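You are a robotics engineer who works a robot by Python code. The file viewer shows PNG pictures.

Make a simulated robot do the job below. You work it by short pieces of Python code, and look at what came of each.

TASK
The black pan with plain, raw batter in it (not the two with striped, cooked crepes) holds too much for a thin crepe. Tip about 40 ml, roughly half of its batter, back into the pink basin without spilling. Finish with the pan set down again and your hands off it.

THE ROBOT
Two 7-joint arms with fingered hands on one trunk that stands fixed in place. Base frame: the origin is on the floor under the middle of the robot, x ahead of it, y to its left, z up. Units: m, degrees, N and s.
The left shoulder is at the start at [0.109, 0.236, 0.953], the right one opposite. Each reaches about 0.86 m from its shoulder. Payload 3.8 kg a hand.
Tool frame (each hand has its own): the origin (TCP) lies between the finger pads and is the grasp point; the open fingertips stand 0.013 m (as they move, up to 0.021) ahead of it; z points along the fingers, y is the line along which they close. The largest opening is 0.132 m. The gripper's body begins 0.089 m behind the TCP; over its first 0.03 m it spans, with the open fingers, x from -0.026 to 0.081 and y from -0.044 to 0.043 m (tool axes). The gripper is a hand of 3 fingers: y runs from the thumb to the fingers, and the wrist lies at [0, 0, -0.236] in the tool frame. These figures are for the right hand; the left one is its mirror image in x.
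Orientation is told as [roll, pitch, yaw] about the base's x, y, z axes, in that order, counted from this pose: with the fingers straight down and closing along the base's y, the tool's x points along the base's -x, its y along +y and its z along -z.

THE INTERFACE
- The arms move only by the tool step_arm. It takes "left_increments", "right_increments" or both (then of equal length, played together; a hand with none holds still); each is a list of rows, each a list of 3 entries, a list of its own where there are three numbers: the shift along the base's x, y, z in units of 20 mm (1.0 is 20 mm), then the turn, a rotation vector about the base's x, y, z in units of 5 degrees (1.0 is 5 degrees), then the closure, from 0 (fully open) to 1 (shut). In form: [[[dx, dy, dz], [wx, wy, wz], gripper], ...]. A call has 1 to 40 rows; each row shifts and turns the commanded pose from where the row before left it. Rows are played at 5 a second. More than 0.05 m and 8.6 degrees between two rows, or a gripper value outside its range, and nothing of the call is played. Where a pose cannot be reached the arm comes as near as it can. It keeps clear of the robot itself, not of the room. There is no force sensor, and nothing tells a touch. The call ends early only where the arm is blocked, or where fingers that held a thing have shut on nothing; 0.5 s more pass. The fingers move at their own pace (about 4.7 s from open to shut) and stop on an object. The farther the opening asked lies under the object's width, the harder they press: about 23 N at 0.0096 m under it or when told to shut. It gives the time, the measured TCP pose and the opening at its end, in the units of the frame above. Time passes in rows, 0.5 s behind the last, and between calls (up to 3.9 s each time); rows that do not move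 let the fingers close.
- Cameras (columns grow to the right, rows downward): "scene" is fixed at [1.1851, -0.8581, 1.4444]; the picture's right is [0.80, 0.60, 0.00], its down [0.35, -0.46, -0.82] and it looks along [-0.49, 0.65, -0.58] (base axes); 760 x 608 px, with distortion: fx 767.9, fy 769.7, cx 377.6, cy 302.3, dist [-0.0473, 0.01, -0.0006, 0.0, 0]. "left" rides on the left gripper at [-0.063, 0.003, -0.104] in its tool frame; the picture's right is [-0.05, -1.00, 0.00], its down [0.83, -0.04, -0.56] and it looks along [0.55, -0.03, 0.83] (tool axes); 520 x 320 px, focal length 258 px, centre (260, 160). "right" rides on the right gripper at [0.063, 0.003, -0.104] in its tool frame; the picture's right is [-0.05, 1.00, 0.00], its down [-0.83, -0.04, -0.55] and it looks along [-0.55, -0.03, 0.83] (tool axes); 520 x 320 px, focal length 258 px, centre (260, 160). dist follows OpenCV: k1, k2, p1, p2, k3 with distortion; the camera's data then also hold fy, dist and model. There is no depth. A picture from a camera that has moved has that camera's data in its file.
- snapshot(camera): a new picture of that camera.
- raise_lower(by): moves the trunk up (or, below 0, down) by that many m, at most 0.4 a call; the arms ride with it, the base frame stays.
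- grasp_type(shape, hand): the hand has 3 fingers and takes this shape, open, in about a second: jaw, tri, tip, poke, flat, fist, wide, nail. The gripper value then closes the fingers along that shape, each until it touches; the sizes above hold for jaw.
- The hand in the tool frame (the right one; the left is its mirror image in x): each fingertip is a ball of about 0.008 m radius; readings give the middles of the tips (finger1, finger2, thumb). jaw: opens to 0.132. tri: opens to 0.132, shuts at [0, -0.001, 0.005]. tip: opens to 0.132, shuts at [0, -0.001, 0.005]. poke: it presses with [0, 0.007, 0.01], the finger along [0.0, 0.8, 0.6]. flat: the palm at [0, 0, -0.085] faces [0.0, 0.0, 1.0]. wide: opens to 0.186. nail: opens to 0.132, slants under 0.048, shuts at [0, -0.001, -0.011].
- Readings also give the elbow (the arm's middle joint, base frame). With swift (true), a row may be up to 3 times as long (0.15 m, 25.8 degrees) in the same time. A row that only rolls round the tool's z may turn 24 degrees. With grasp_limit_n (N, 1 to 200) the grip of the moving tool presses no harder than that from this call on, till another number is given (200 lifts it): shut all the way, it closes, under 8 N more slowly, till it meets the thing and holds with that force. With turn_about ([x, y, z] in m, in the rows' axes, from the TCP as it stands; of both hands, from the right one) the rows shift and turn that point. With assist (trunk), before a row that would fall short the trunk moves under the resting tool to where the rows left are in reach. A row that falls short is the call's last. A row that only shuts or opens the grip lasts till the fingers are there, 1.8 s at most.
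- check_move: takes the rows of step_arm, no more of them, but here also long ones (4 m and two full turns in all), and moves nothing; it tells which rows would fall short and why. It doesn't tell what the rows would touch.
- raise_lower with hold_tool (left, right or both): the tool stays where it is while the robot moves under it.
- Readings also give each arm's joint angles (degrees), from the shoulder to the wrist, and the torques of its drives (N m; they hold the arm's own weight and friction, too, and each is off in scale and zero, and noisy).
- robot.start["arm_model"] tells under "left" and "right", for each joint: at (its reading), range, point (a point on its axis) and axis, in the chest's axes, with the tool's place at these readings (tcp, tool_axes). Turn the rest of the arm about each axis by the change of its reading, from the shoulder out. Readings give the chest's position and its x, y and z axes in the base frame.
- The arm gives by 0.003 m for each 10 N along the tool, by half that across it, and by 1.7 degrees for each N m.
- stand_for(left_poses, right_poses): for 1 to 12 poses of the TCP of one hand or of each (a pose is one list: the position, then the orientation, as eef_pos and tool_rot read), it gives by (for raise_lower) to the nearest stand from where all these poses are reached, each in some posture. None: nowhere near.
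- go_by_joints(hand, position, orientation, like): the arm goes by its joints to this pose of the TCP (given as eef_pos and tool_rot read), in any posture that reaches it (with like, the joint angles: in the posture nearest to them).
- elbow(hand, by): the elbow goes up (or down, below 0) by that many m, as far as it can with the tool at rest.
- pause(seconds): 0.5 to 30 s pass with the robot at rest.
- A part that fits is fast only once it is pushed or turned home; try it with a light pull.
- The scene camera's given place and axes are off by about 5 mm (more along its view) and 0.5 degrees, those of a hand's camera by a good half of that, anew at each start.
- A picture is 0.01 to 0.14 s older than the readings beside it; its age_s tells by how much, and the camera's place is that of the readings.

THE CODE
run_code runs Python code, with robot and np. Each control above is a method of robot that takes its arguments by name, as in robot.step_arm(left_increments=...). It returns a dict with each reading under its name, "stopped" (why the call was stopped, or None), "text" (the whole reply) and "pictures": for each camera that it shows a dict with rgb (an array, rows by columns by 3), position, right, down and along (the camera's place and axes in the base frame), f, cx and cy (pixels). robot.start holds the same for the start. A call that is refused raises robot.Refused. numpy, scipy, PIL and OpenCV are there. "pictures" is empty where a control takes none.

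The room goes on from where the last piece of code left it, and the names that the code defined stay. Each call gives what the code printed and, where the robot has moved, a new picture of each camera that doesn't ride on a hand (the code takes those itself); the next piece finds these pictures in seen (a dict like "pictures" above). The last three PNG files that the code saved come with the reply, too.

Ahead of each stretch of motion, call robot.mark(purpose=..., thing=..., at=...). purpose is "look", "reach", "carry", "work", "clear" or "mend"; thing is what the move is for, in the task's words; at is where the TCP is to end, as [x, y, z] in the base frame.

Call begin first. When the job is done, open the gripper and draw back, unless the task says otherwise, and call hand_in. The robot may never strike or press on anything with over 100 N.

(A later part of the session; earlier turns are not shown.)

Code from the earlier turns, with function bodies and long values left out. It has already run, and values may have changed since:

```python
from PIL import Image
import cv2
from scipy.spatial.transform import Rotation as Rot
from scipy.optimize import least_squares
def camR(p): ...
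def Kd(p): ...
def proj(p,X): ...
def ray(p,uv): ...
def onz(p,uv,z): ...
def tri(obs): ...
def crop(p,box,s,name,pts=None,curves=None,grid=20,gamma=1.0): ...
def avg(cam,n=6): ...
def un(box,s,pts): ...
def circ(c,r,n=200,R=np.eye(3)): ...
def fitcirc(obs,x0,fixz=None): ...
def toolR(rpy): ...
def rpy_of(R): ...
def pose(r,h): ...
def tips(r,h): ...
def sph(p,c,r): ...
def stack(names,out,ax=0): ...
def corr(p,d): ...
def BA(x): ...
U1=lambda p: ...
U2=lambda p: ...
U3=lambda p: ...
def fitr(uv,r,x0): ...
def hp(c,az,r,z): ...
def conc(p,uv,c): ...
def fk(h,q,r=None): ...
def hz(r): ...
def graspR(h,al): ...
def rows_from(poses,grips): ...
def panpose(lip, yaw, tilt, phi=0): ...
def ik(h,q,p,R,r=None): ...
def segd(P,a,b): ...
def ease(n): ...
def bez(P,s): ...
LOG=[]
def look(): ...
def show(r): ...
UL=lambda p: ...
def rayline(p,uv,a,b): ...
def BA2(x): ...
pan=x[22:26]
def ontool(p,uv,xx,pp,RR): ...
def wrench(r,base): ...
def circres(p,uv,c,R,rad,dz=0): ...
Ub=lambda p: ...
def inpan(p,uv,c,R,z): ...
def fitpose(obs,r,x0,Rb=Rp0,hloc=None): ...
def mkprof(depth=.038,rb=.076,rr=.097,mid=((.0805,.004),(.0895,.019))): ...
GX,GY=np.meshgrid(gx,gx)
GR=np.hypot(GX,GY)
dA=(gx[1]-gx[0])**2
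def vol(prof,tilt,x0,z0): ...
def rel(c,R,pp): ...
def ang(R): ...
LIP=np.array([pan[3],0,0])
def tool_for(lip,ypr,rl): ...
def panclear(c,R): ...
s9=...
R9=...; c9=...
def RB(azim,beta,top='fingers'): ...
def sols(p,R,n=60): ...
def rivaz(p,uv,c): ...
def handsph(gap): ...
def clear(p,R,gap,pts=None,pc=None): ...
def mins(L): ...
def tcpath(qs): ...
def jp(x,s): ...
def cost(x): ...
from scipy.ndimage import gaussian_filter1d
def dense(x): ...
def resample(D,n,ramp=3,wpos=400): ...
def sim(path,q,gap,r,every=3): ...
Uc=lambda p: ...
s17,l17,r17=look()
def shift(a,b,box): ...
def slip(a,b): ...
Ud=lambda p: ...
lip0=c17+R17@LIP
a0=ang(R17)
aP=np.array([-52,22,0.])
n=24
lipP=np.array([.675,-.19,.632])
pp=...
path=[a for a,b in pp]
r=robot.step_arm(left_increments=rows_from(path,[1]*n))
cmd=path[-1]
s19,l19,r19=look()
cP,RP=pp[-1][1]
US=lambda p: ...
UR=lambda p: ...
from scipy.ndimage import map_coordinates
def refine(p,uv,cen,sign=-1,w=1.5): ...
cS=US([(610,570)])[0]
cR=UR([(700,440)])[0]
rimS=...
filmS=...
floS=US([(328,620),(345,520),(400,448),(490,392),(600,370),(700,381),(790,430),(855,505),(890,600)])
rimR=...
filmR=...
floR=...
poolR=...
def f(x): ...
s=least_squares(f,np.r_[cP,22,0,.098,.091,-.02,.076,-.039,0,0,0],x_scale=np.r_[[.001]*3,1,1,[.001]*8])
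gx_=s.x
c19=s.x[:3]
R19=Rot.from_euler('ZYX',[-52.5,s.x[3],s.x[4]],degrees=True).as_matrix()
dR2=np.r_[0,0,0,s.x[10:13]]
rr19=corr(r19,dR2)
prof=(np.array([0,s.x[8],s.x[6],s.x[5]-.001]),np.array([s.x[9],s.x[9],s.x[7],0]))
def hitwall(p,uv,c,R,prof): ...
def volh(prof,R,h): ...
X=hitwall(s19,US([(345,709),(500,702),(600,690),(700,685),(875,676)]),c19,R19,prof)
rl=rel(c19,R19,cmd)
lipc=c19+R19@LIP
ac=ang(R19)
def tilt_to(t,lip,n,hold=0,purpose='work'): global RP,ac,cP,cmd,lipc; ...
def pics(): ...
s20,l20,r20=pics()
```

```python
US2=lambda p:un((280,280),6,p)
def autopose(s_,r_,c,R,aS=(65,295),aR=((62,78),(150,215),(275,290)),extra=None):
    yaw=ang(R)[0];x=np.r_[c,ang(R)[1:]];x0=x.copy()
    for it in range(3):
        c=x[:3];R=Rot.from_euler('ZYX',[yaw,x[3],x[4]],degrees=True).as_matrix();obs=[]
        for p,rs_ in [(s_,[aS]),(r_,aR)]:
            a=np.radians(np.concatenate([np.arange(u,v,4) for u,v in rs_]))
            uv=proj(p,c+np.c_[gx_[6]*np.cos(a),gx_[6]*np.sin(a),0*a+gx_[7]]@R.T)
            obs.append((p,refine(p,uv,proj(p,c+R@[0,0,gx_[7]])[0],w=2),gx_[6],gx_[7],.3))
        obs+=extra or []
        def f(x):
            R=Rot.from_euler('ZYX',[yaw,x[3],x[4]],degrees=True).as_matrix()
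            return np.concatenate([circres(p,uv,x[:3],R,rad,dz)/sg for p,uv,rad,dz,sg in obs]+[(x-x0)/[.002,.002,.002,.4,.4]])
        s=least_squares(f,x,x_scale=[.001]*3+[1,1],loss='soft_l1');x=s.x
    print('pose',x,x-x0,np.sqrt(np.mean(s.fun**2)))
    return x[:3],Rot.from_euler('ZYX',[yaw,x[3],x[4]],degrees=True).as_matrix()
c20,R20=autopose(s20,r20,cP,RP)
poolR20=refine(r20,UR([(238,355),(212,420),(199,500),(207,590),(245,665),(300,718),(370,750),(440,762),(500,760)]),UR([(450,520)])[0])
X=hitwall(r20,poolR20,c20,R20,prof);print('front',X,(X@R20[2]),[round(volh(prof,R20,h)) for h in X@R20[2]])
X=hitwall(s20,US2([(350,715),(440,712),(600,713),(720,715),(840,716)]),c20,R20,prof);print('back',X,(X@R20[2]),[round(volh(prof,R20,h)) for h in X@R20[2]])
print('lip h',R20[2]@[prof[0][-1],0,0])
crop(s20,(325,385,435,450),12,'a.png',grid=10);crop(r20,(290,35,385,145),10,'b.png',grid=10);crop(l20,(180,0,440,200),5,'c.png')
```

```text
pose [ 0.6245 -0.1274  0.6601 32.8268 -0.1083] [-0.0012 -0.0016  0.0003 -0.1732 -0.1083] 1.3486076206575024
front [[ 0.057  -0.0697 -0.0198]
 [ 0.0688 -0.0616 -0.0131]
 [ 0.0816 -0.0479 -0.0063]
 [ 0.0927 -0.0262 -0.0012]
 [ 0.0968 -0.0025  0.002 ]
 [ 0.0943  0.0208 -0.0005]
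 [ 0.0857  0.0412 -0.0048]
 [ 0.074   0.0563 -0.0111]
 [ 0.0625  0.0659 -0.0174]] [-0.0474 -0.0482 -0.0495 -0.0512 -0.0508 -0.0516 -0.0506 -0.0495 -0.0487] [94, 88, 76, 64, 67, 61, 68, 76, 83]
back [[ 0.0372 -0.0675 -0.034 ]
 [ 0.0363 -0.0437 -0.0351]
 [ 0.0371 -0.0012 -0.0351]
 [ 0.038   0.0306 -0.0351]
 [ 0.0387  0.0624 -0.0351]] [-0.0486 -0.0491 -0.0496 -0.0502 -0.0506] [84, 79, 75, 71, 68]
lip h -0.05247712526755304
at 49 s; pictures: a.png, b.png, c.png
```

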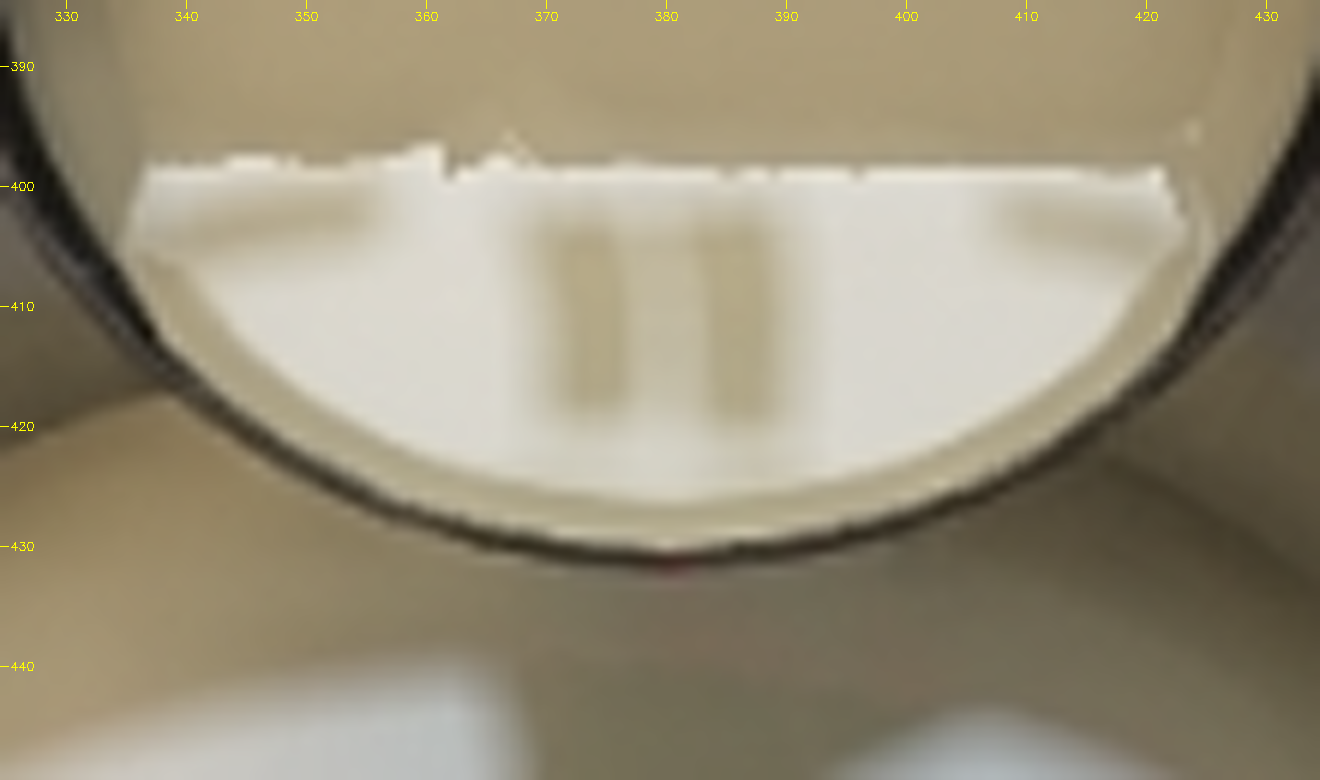

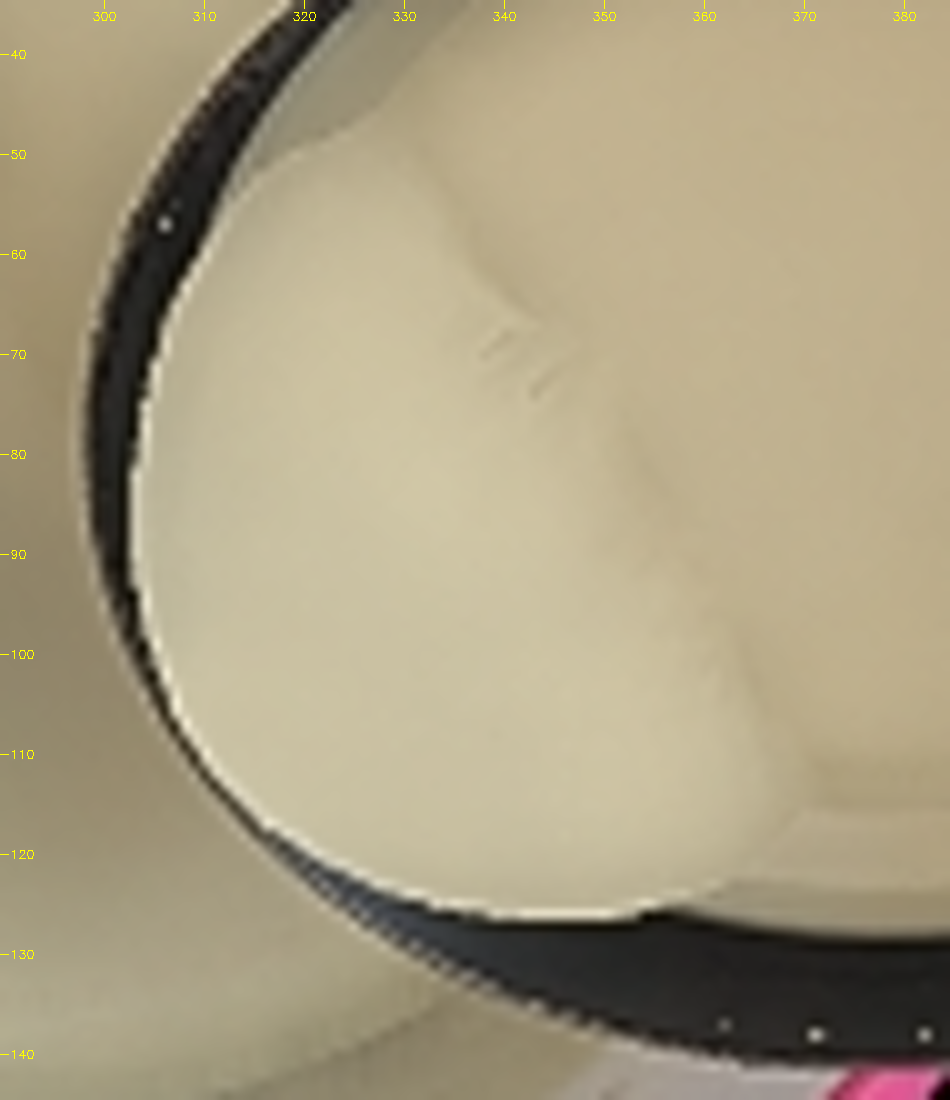

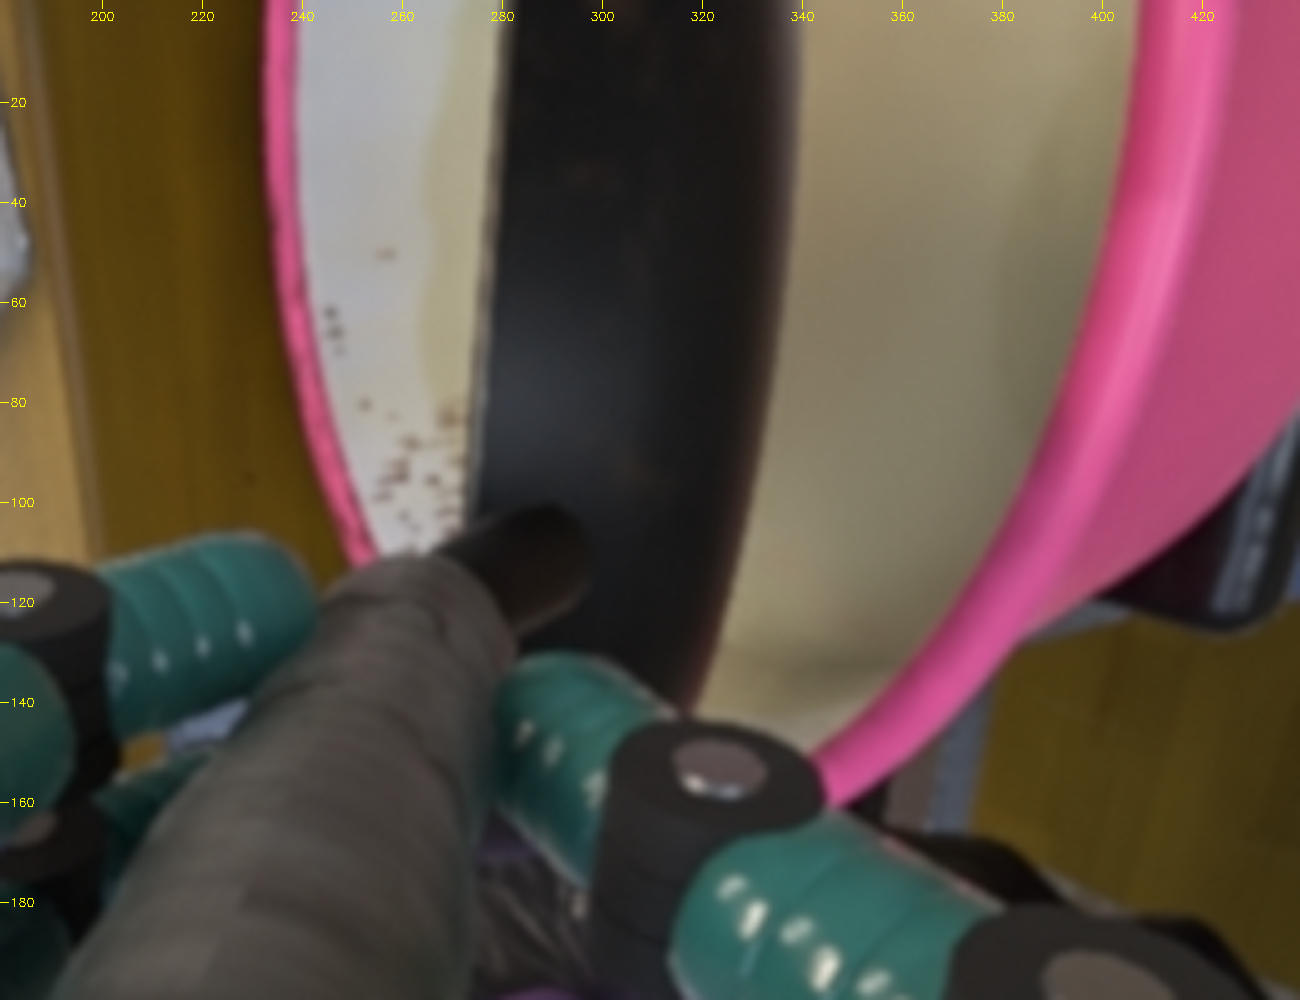

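```python
rQ=tilt_to(36,lipc,6,0)
s21,l21,r21=look();r21=corr(r21,dR2)
r=robot.pause(seconds=1.5);print(r['t'])
s22,l22,r22=look();r22=corr(r22,dR2);print(slip(l20,l22))
def two(sa,ra,name):
    crop(sa,(325,385,435,495),7,'x1.png',grid=10);crop(ra,(280,35,390,145),7,'x2.png',grid=10);stack(['x1.png','x2.png'],name,1)
two(s21,r21,'a.png');two(s22,r22,'b.png')
```

```text
{'h3': 0.278, 'h2': 0.191, 'bottle': 0.097, 'ladle': 0.067, 'gas': 0.501, 'basin': 0.028, 'z': 0.583}
{'stopped': None, 't': 50.5, 'left_eef_pos': [0.5537, -0.0356, 0.7598], 'left_tool_rot': [59.0, 0.7, -143.4], 'left_finger_gap': 0.0178, 'left_shape': 'jaw', 'left_fingertips': [[-0.0113, 0.0136, 0.0057], [0.0122, 0.0157, 0.005], [0.0005, -0.0191, 0.0039]], 'left_joint angles': [126.6, 63.4, -103.1, 123.2, 15.9, -30.6, 85.6], 'left_joint torques': [16.6, 3.65, 7.62, -0.48, -1.08, 0.3, -0.03], 'left_elbow': [0.3895, 0.3949, 1.0062], "left joints allow a turn about the tool's z of": [330.0, -210.0], 'chest position': [0.064, -0.0003, 0.9569]}
52.2
[([0.8000000000000007, -0.40000000000000036], 0.992), ([0.40000000000000036, 0.0], 0.989)]
at 52 s; pictures: scene, a.png, b.png
```

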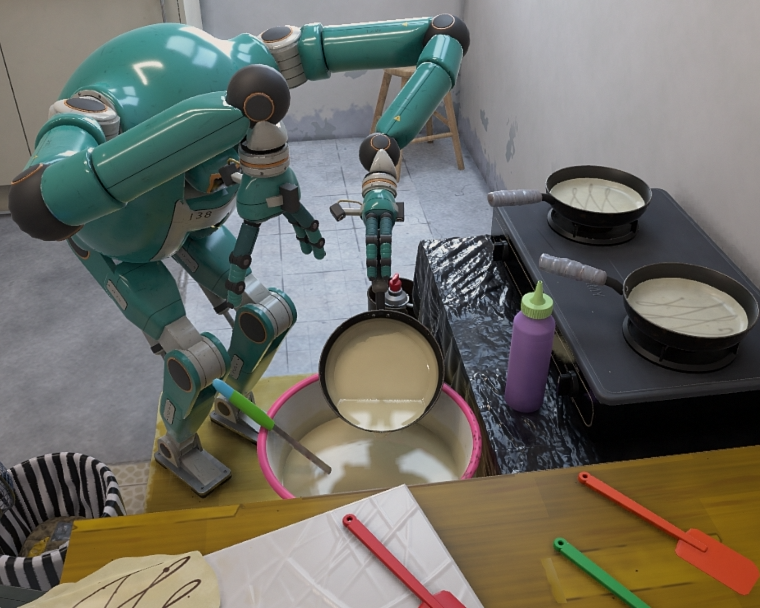

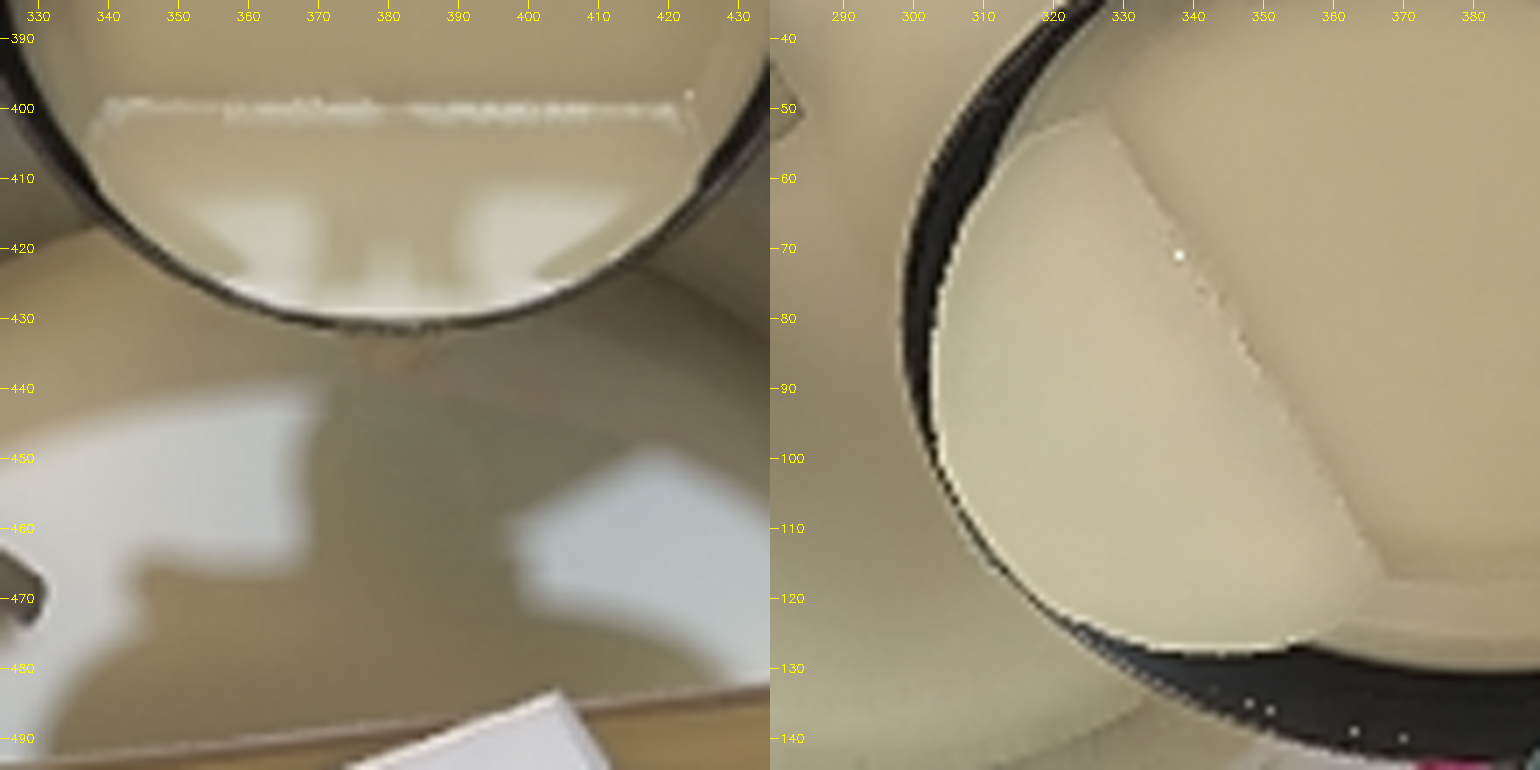

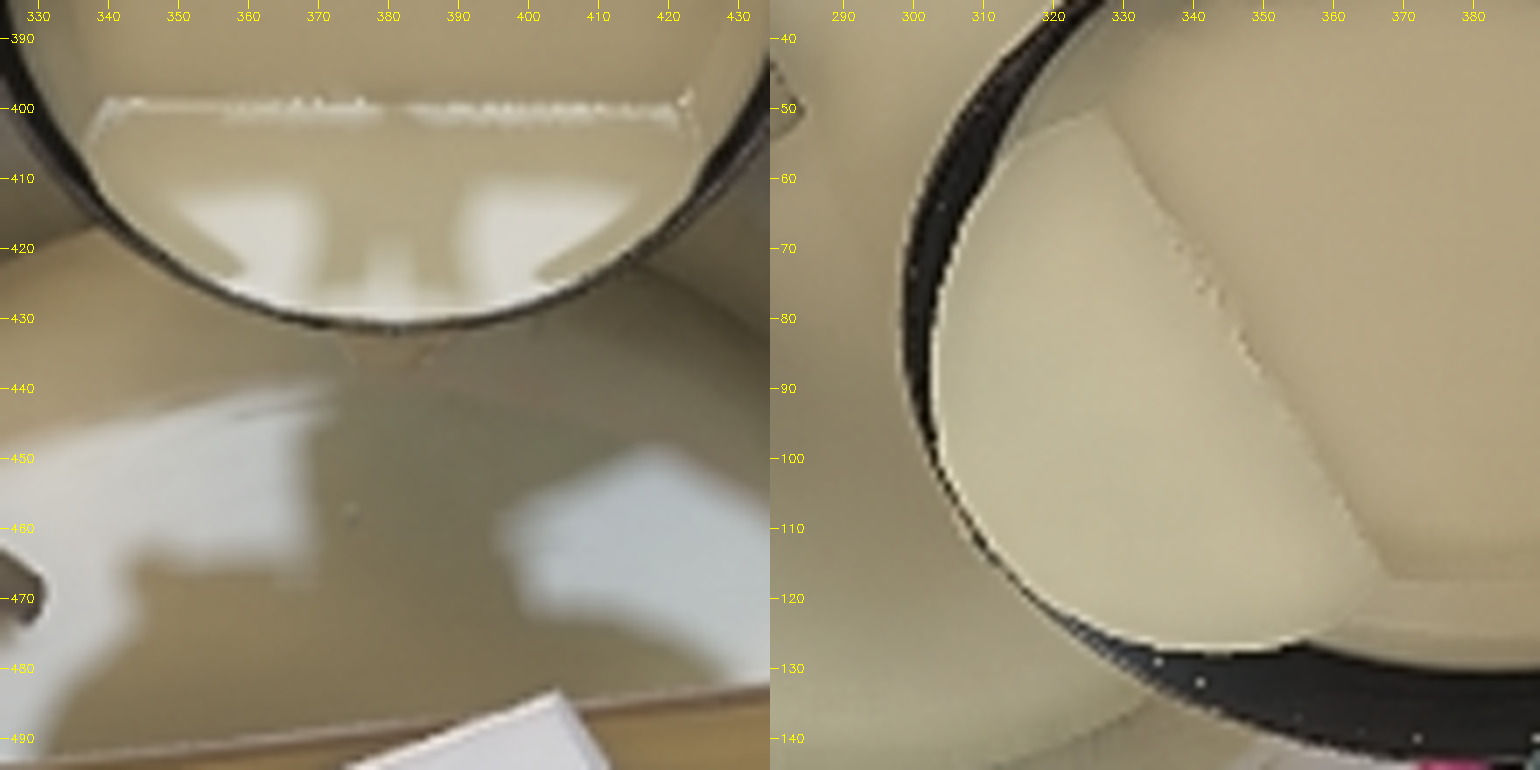

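```python
from scipy.interpolate import PchipInterpolator
zz=np.linspace(gx_[9],0,30);pw=np.polyfit([gx_[9],gx_[7],0],[gx_[8],gx_[6],gx_[5]-.001],2)
def rect(p,c,R,prof_=None):
    prof_=prof_ or prof
    xs=np.arange(0,.1,.00025);ys=np.arange(-.09,.09,.00025);Y,X=np.meshgrid(ys,xs);Zz=np.interp(np.hypot(X,Y),*prof_)
    uv=proj(p,c+np.c_[X.ravel(),Y.ravel(),Zz.ravel()]@R.T).reshape(*X.shape,2).astype(np.float32)
    return cv2.remap(p['rgb'],uv[...,0],uv[...,1],cv2.INTER_CUBIC),xs,ys
def rectshow(items,name):
    rows_=[]
    for s_,r_,c,R in items:
        ims=[]
        for p in (s_,r_):
            im,xs,ys=rect(p,c,R);g=im.astype(float).mean(2);m=np.median(g[60:260,200:520]);g=np.clip(128+(g-m)*(2 if p is s_ else 4),0,255).astype(np.uint8);im=np.dstack([g]*3).copy()
            for k in range(0,100,5):
                cv2.line(im,(0,k*4),(14 if k%10==0 else 6,k*4),(255,255,0),1);cv2.line(im,(356,k*4),(364,k*4),(255,0,0),1)
                if k%10==0:cv2.putText(im,str(k),(16,k*4+4),0,.4,(255,255,0),1)
            ims.append(im)
        rows_.append(np.concatenate(ims,1))
    Image.fromarray(np.concatenate(rows_,0)).save(name)
def backedge(p,c,R,lo=.012,hi=.068):
    im,xs,ys=rect(p,c,R);g=im.astype(float)[...,2];out=[]
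    for y0 in (-.036,-.018,0,.018,.036):
        v=gaussian_filter1d(g[:,np.abs(ys-y0)<.009].mean(1),2,order=1);m=(xs>lo)&(xs<hi);out.append(xs[m][np.argmax(v[m])])
    return np.array(out)
def front(r_,c,R):
    out=[];g=r_['rgb'].astype(float).mean(2)
    for a in np.radians([-40,-35,-30,-25,-20,-15,15,20,25,30,35,40]):
        z=np.linspace(-.025,0.002,110);rr=np.interp(z,prof[1][1:],prof[0][1:]);X=np.c_[rr*np.cos(a),rr*np.sin(a),z]
        v=map_coordinates(g,proj(r_,c+X@R.T)[:,::-1].T,order=3);k=np.argmin(np.gradient(v));out.append(X[k]@R[2] if z[k]>-.0185 else np.nan)
    return np.array(out)
def measure(s_,r_,c,R):
    c,R=autopose(s_,r_,c,R);t=ang(R)[1];hl_=R[2]@[prof[0][-1],0,0]
    for nm,p in (('scene',s_),('right',r_)):
        b=backedge(p,c,R);h=R[2]@[np.median(b),0,prof[1][0]];print(nm,'back edge',b*1000,'head mm %.1f vol %.1f'%((h-hl_)*1000,volh(prof,R,h)))
    fh=front(r_,c,R);print('front head',((fh-hl_)*1000).round(1),'vol %.1f'%volh(prof,R,np.nanmean(fh)))
    return c,R
c19b,R19b=measure(s19,rr19,c19,R19);c20,R20=measure(s20,r20,c20,R20);c21,R21=measure(s21,r21,cP,RP);c22,R22=measure(s22,r22,cP,RP)
rectshow([(s19,rr19,c19b,R19b),(s20,r20,c20,R20),(s22,r22,c22,R22)],'a.png')
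```

```text
pose [ 0.6206 -0.1189  0.6687 22.3675 -0.9825] [ 0.0001  0.0002 -0.      0.0434 -0.2993] 0.6137101683807711
scene back edge [26.   23.75 22.5  21.25 20.75] head mm -4.2 vol 82.6
right back edge [24.   23.5  24.75 20.75 21.75] head mm -4.6 vol 79.1
front head [-4.8 -4.3 -3.4 -5.7 -4.6 -5.3 -5.3  0.3 -4.4 -4.2 -4.1 -3.4] vol 83.8
pose [ 0.6245 -0.1274  0.6601 32.7763 -0.1787] [ 0.      0.      0.     -0.0504 -0.0705] 1.328570698552282
scene back edge [34.75 36.75 37.   37.5  37.5 ] head mm 2.8 vol 75.6
right back edge [32.25 37.   33.25 34.75 34.25] head mm 4.3 vol 87.8
front head [3.9 3.  2.8 2.2 1.3 1.  1.1 1.3 1.6 2.2 2.7 3.1] vol 70.5
pose [ 0.6281 -0.129   0.6641 36.0557 -0.3994] [ 0.0007 -0.0008  0.0001  0.0557 -0.3994] 1.6403616135095735
scene back edge [40.   40.25 40.75 41.   41.  ] head mm 4.6 vol 72.7
right back edge [38.75 38.   39.25 39.5  40.25] head mm 5.5 vol 79.5
front head [6.4 5.5 4.4 3.6 3.3 3.5 2.8 2.5 3.3 3.9 3.9 4.4] vol 68.1
pose [ 0.6279 -0.129   0.664  36.0581 -0.4288] [ 0.0005 -0.0008 -0.0001  0.0581 -0.4288] 1.655814986116245
scene back edge [39.75 40.25 40.75 41.   41.25] head mm 4.6 vol 72.7
right back edge [37.25 38.5  39.25 39.   40.5 ] head mm 5.6 vol 80.7
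front head [6.6 5.4 4.5 3.6 3.  3.7 2.8 2.6 3.4 4.1 4.1 4.5] vol 68.5
at 52 s; pictures: a.png
```

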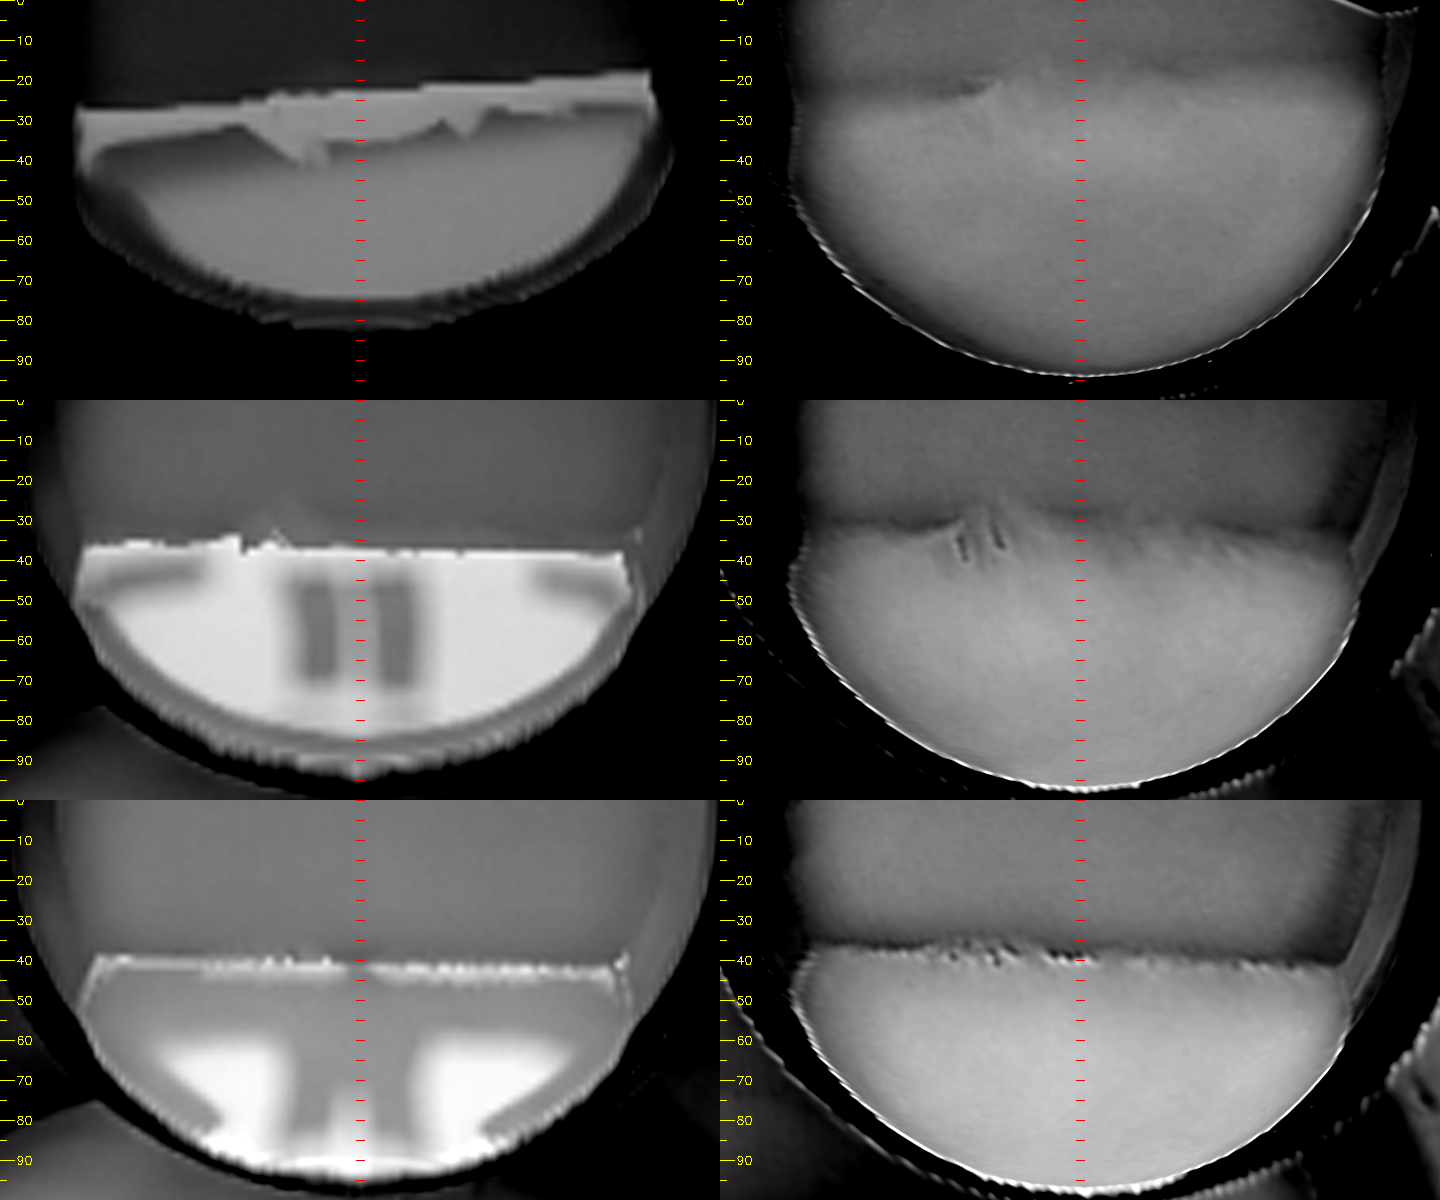

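```python
Ry=lambda t:Rot.from_euler('y',t,degrees=True).as_matrix()
for hd in (.002,.0046): print(hd,[(t,round(volh(prof,Ry(t),Ry(t)[2,0]*prof[0][-1]+hd))) for t in range(36,58,2)])
rR=tilt_to(41,lipc,8,0)
s23,l23,r23=look();r23=corr(r23,dR2)
c23,R23=measure(s23,r23,cP,RP)
r=robot.pause(seconds=1.5);print(r['t'])
s24,l24,r24=look();r24=corr(r24,dR2);print(slip(l22,l24))
c24,R24=measure(s24,r24,cP,RP)
two(s23,r23,'a.png');two(s24,r24,'b.png');rectshow([(s23,r23,c23,R23),(s24,r24,c24,R24)],'c.png')
```

```text
0.002 [(36, 55), (38, 47), (40, 41), (42, 35), (44, 30), (46, 26), (48, 22), (50, 18), (52, 15), (54, 13), (56, 10)]
0.0046 [(36, 73), (38, 64), (40, 56), (42, 50), (44, 44), (46, 38), (48, 33), (50, 29), (52, 25), (54, 22), (56, 19)]
{'h3': 0.28, 'h2': 0.189, 'bottle': 0.097, 'ladle': 0.069, 'gas': 0.509, 'basin': 0.032, 'z': 0.585}
{'stopped': None, 't': 54.4, 'left_eef_pos': [0.5629, -0.0445, 0.7763], 'left_tool_rot': [54.1, 0.5, -143.5], 'left_finger_gap': 0.018, 'left_shape': 'jaw', 'left_fingertips': [[-0.0113, 0.0136, 0.0057], [0.0122, 0.0157, 0.005], [0.0005, -0.0191, 0.0039]], 'left_joint angles': [137.5, 59.9, -109.3, 119.7, 30.3, -27.4, 81.0], 'left_joint torques': [16.88, 3.89, 6.6, -1.06, -0.89, 0.48, -0.07], 'left_elbow': [0.3925, 0.3706, 1.0528], "left joints allow a turn about the tool's z of": [330.0, -210.0], 'chest position': [0.0641, -0.0003, 0.9569]}
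pose [ 0.6319 -0.1343  0.6715 41.3009 -1.082 ] [ 0.0013 -0.0019  0.0008  0.3009 -1.082 ] 1.4935291807907276
scene back edge [46.5  46.25 47.25 46.5  46.75] head mm 6.8 vol 66.5
right back edge [44.5 45.  46.5 46.5 47.5] head mm 6.8 vol 66.5
front head [8.5 6.3 5.4 4.5 3.4 2.4 3.1 2.6 3.5 4.3 4.6 5.5] vol 51.4
62.3
[([0.8000000000000007, 0.0], 0.991), ([-0.5999999999999996, 0.0], 0.989)]
pose [ 0.6319 -0.1343  0.6716 41.1952 -1.1493] [ 0.0013 -0.002   0.0009  0.1952 -1.1493] 1.5349844418034162
scene back edge [47.5  48.5  47.75 49.25 49.5 ] head mm 5.4 vol 57.3
right back edge [44.5  45.75 46.5  47.25 48.  ] head mm 6.7 vol 66.1
front head [6.9 6.1 5.1 3.9 3.1 2.4 2.4 2.4 3.3 4.  4.4 5.4] vol 49.4
at 62 s; pictures: scene, a.png, b.png, c.png
```

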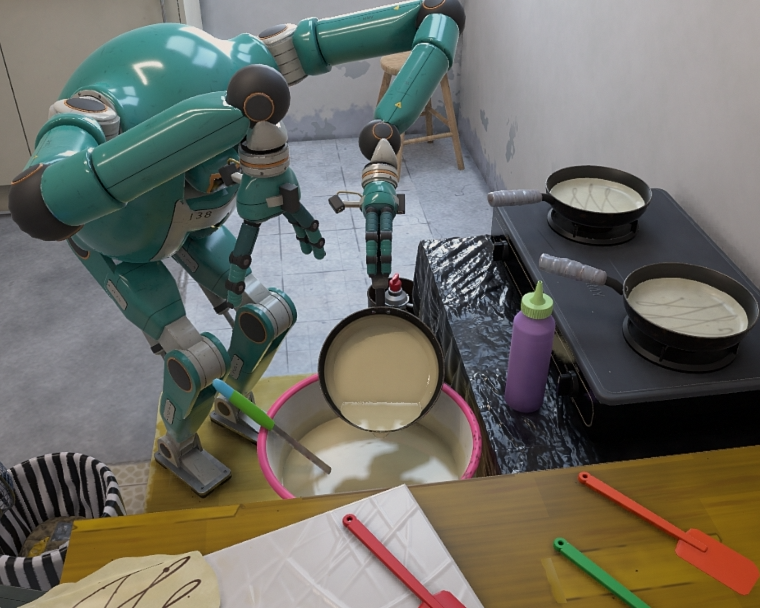

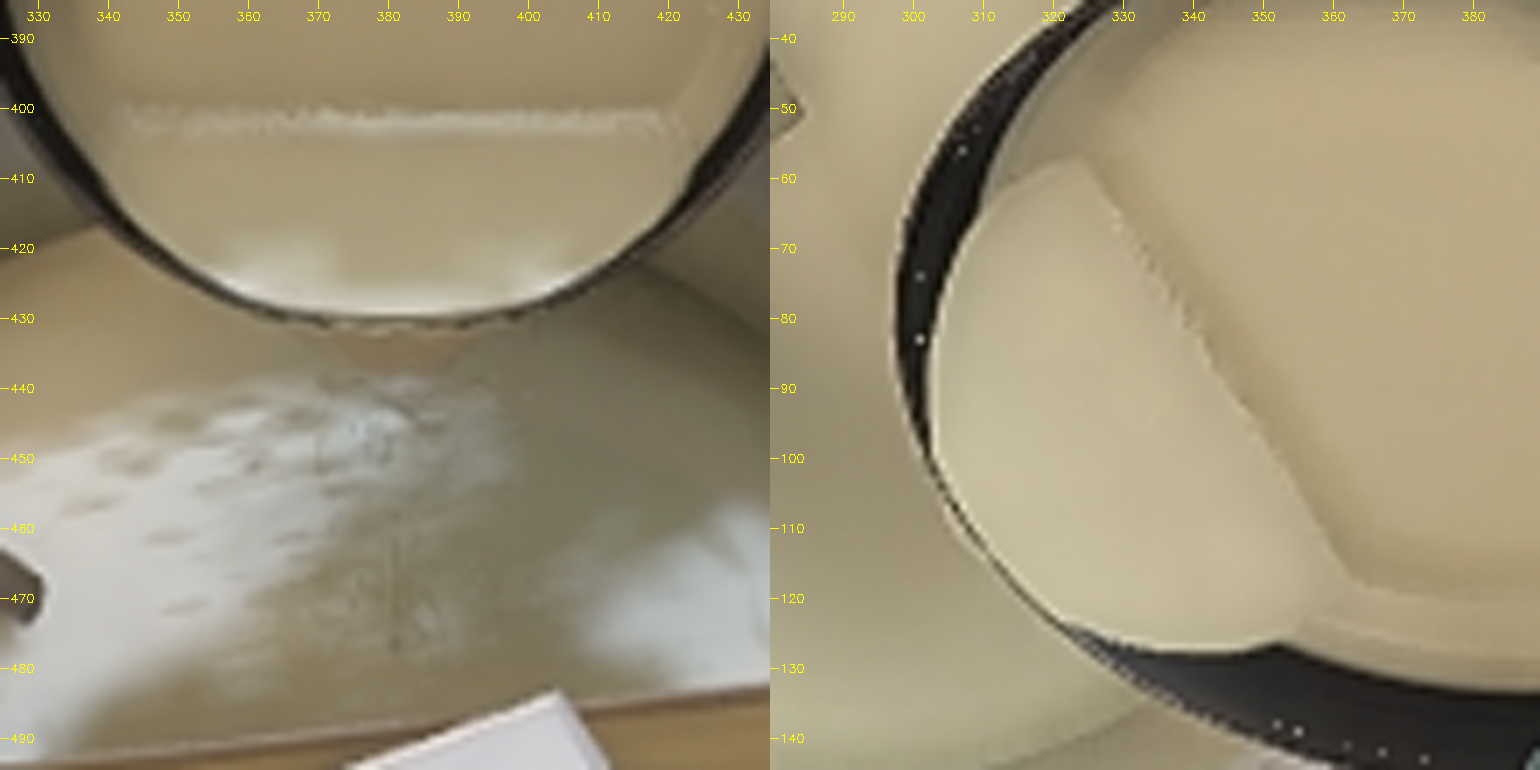

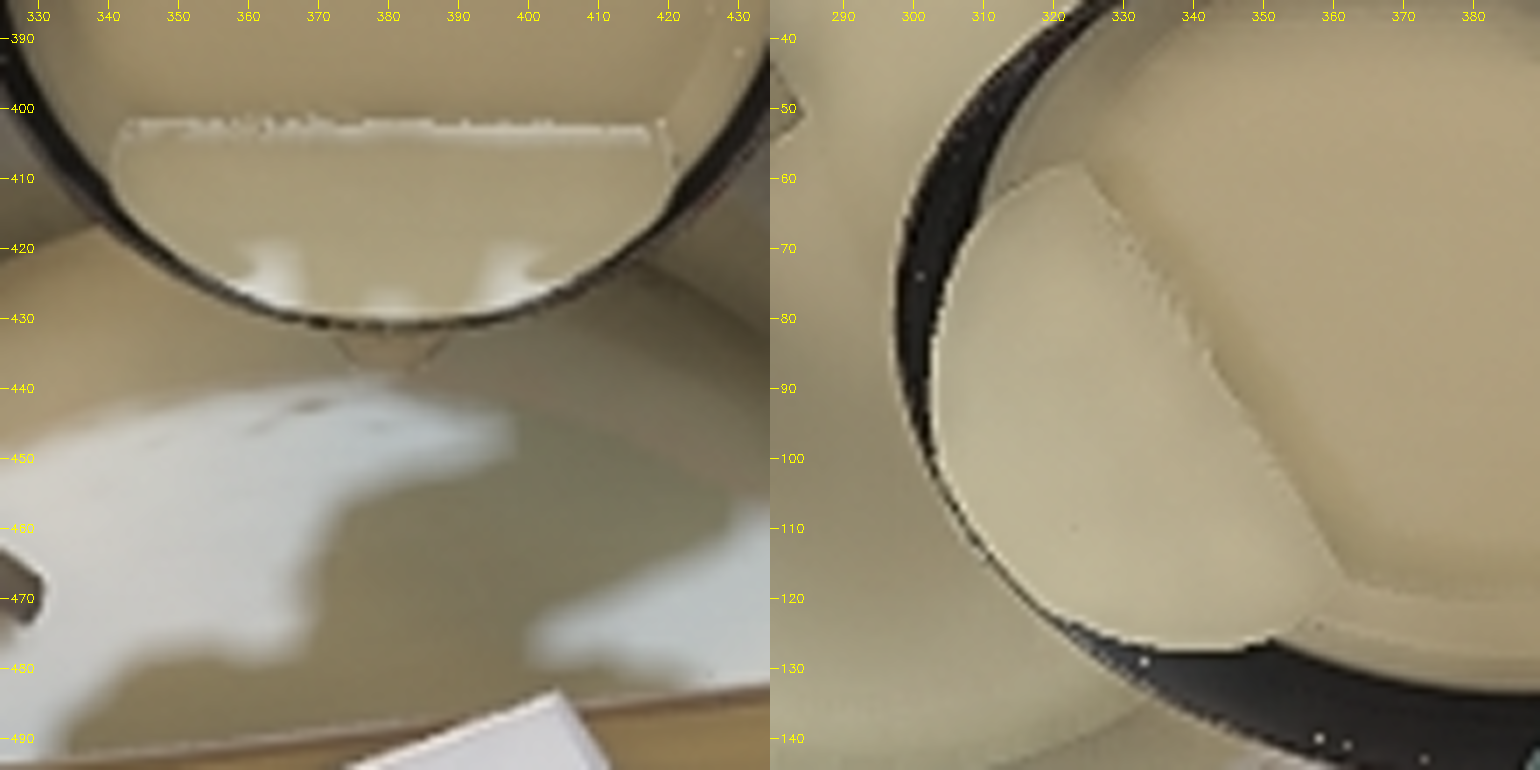

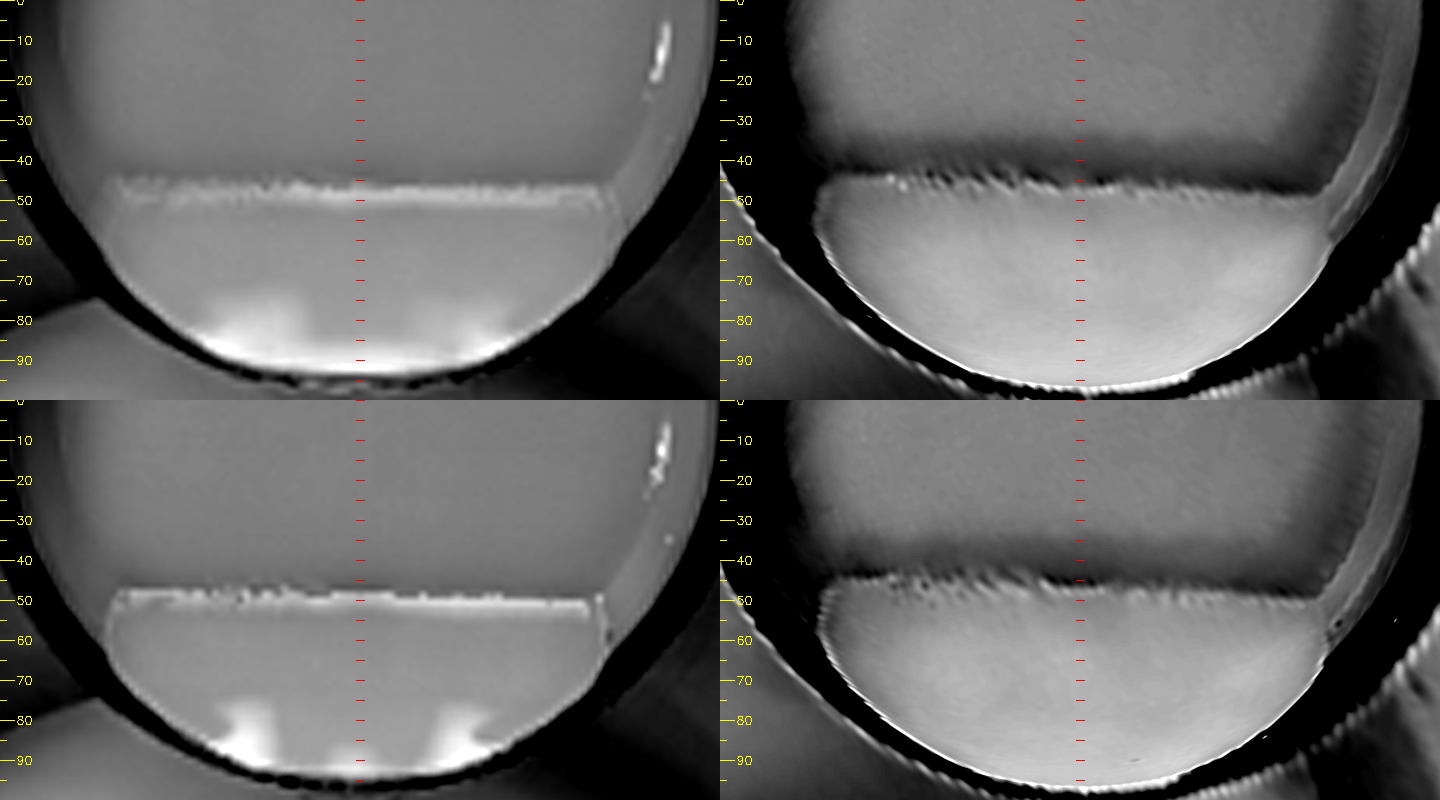

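```python
def enh(p,box,s,name,lo,hi,curves=None):
    g=p['rgb'].astype(float).mean(2);g=np.clip((g-lo)/(hi-lo),0,1)*255
    crop(np.dstack([g]*3).astype(np.uint8),box,s,name,curves=curves,grid=10)
def cv(p,c,R): return [proj(p,circ(c+R@[0,0,z],r_,48,R=R)) for r_,z in [(gx_[5],0),(gx_[6],gx_[7]),(gx_[8],gx_[9])]]
enh(s24,(310,300,450,440),8,'a.png',10,170,cv(s24,c24,R24))
enh(r24,(290,10,465,160),8,'b.png',20,200,cv(r24,c24,R24))
enh(s9,(420,260,540,370),10,'c.png',10,190,cv(s9,c9,R9))
```

```text
at 62 s; pictures: a.png, b.png, c.png
```

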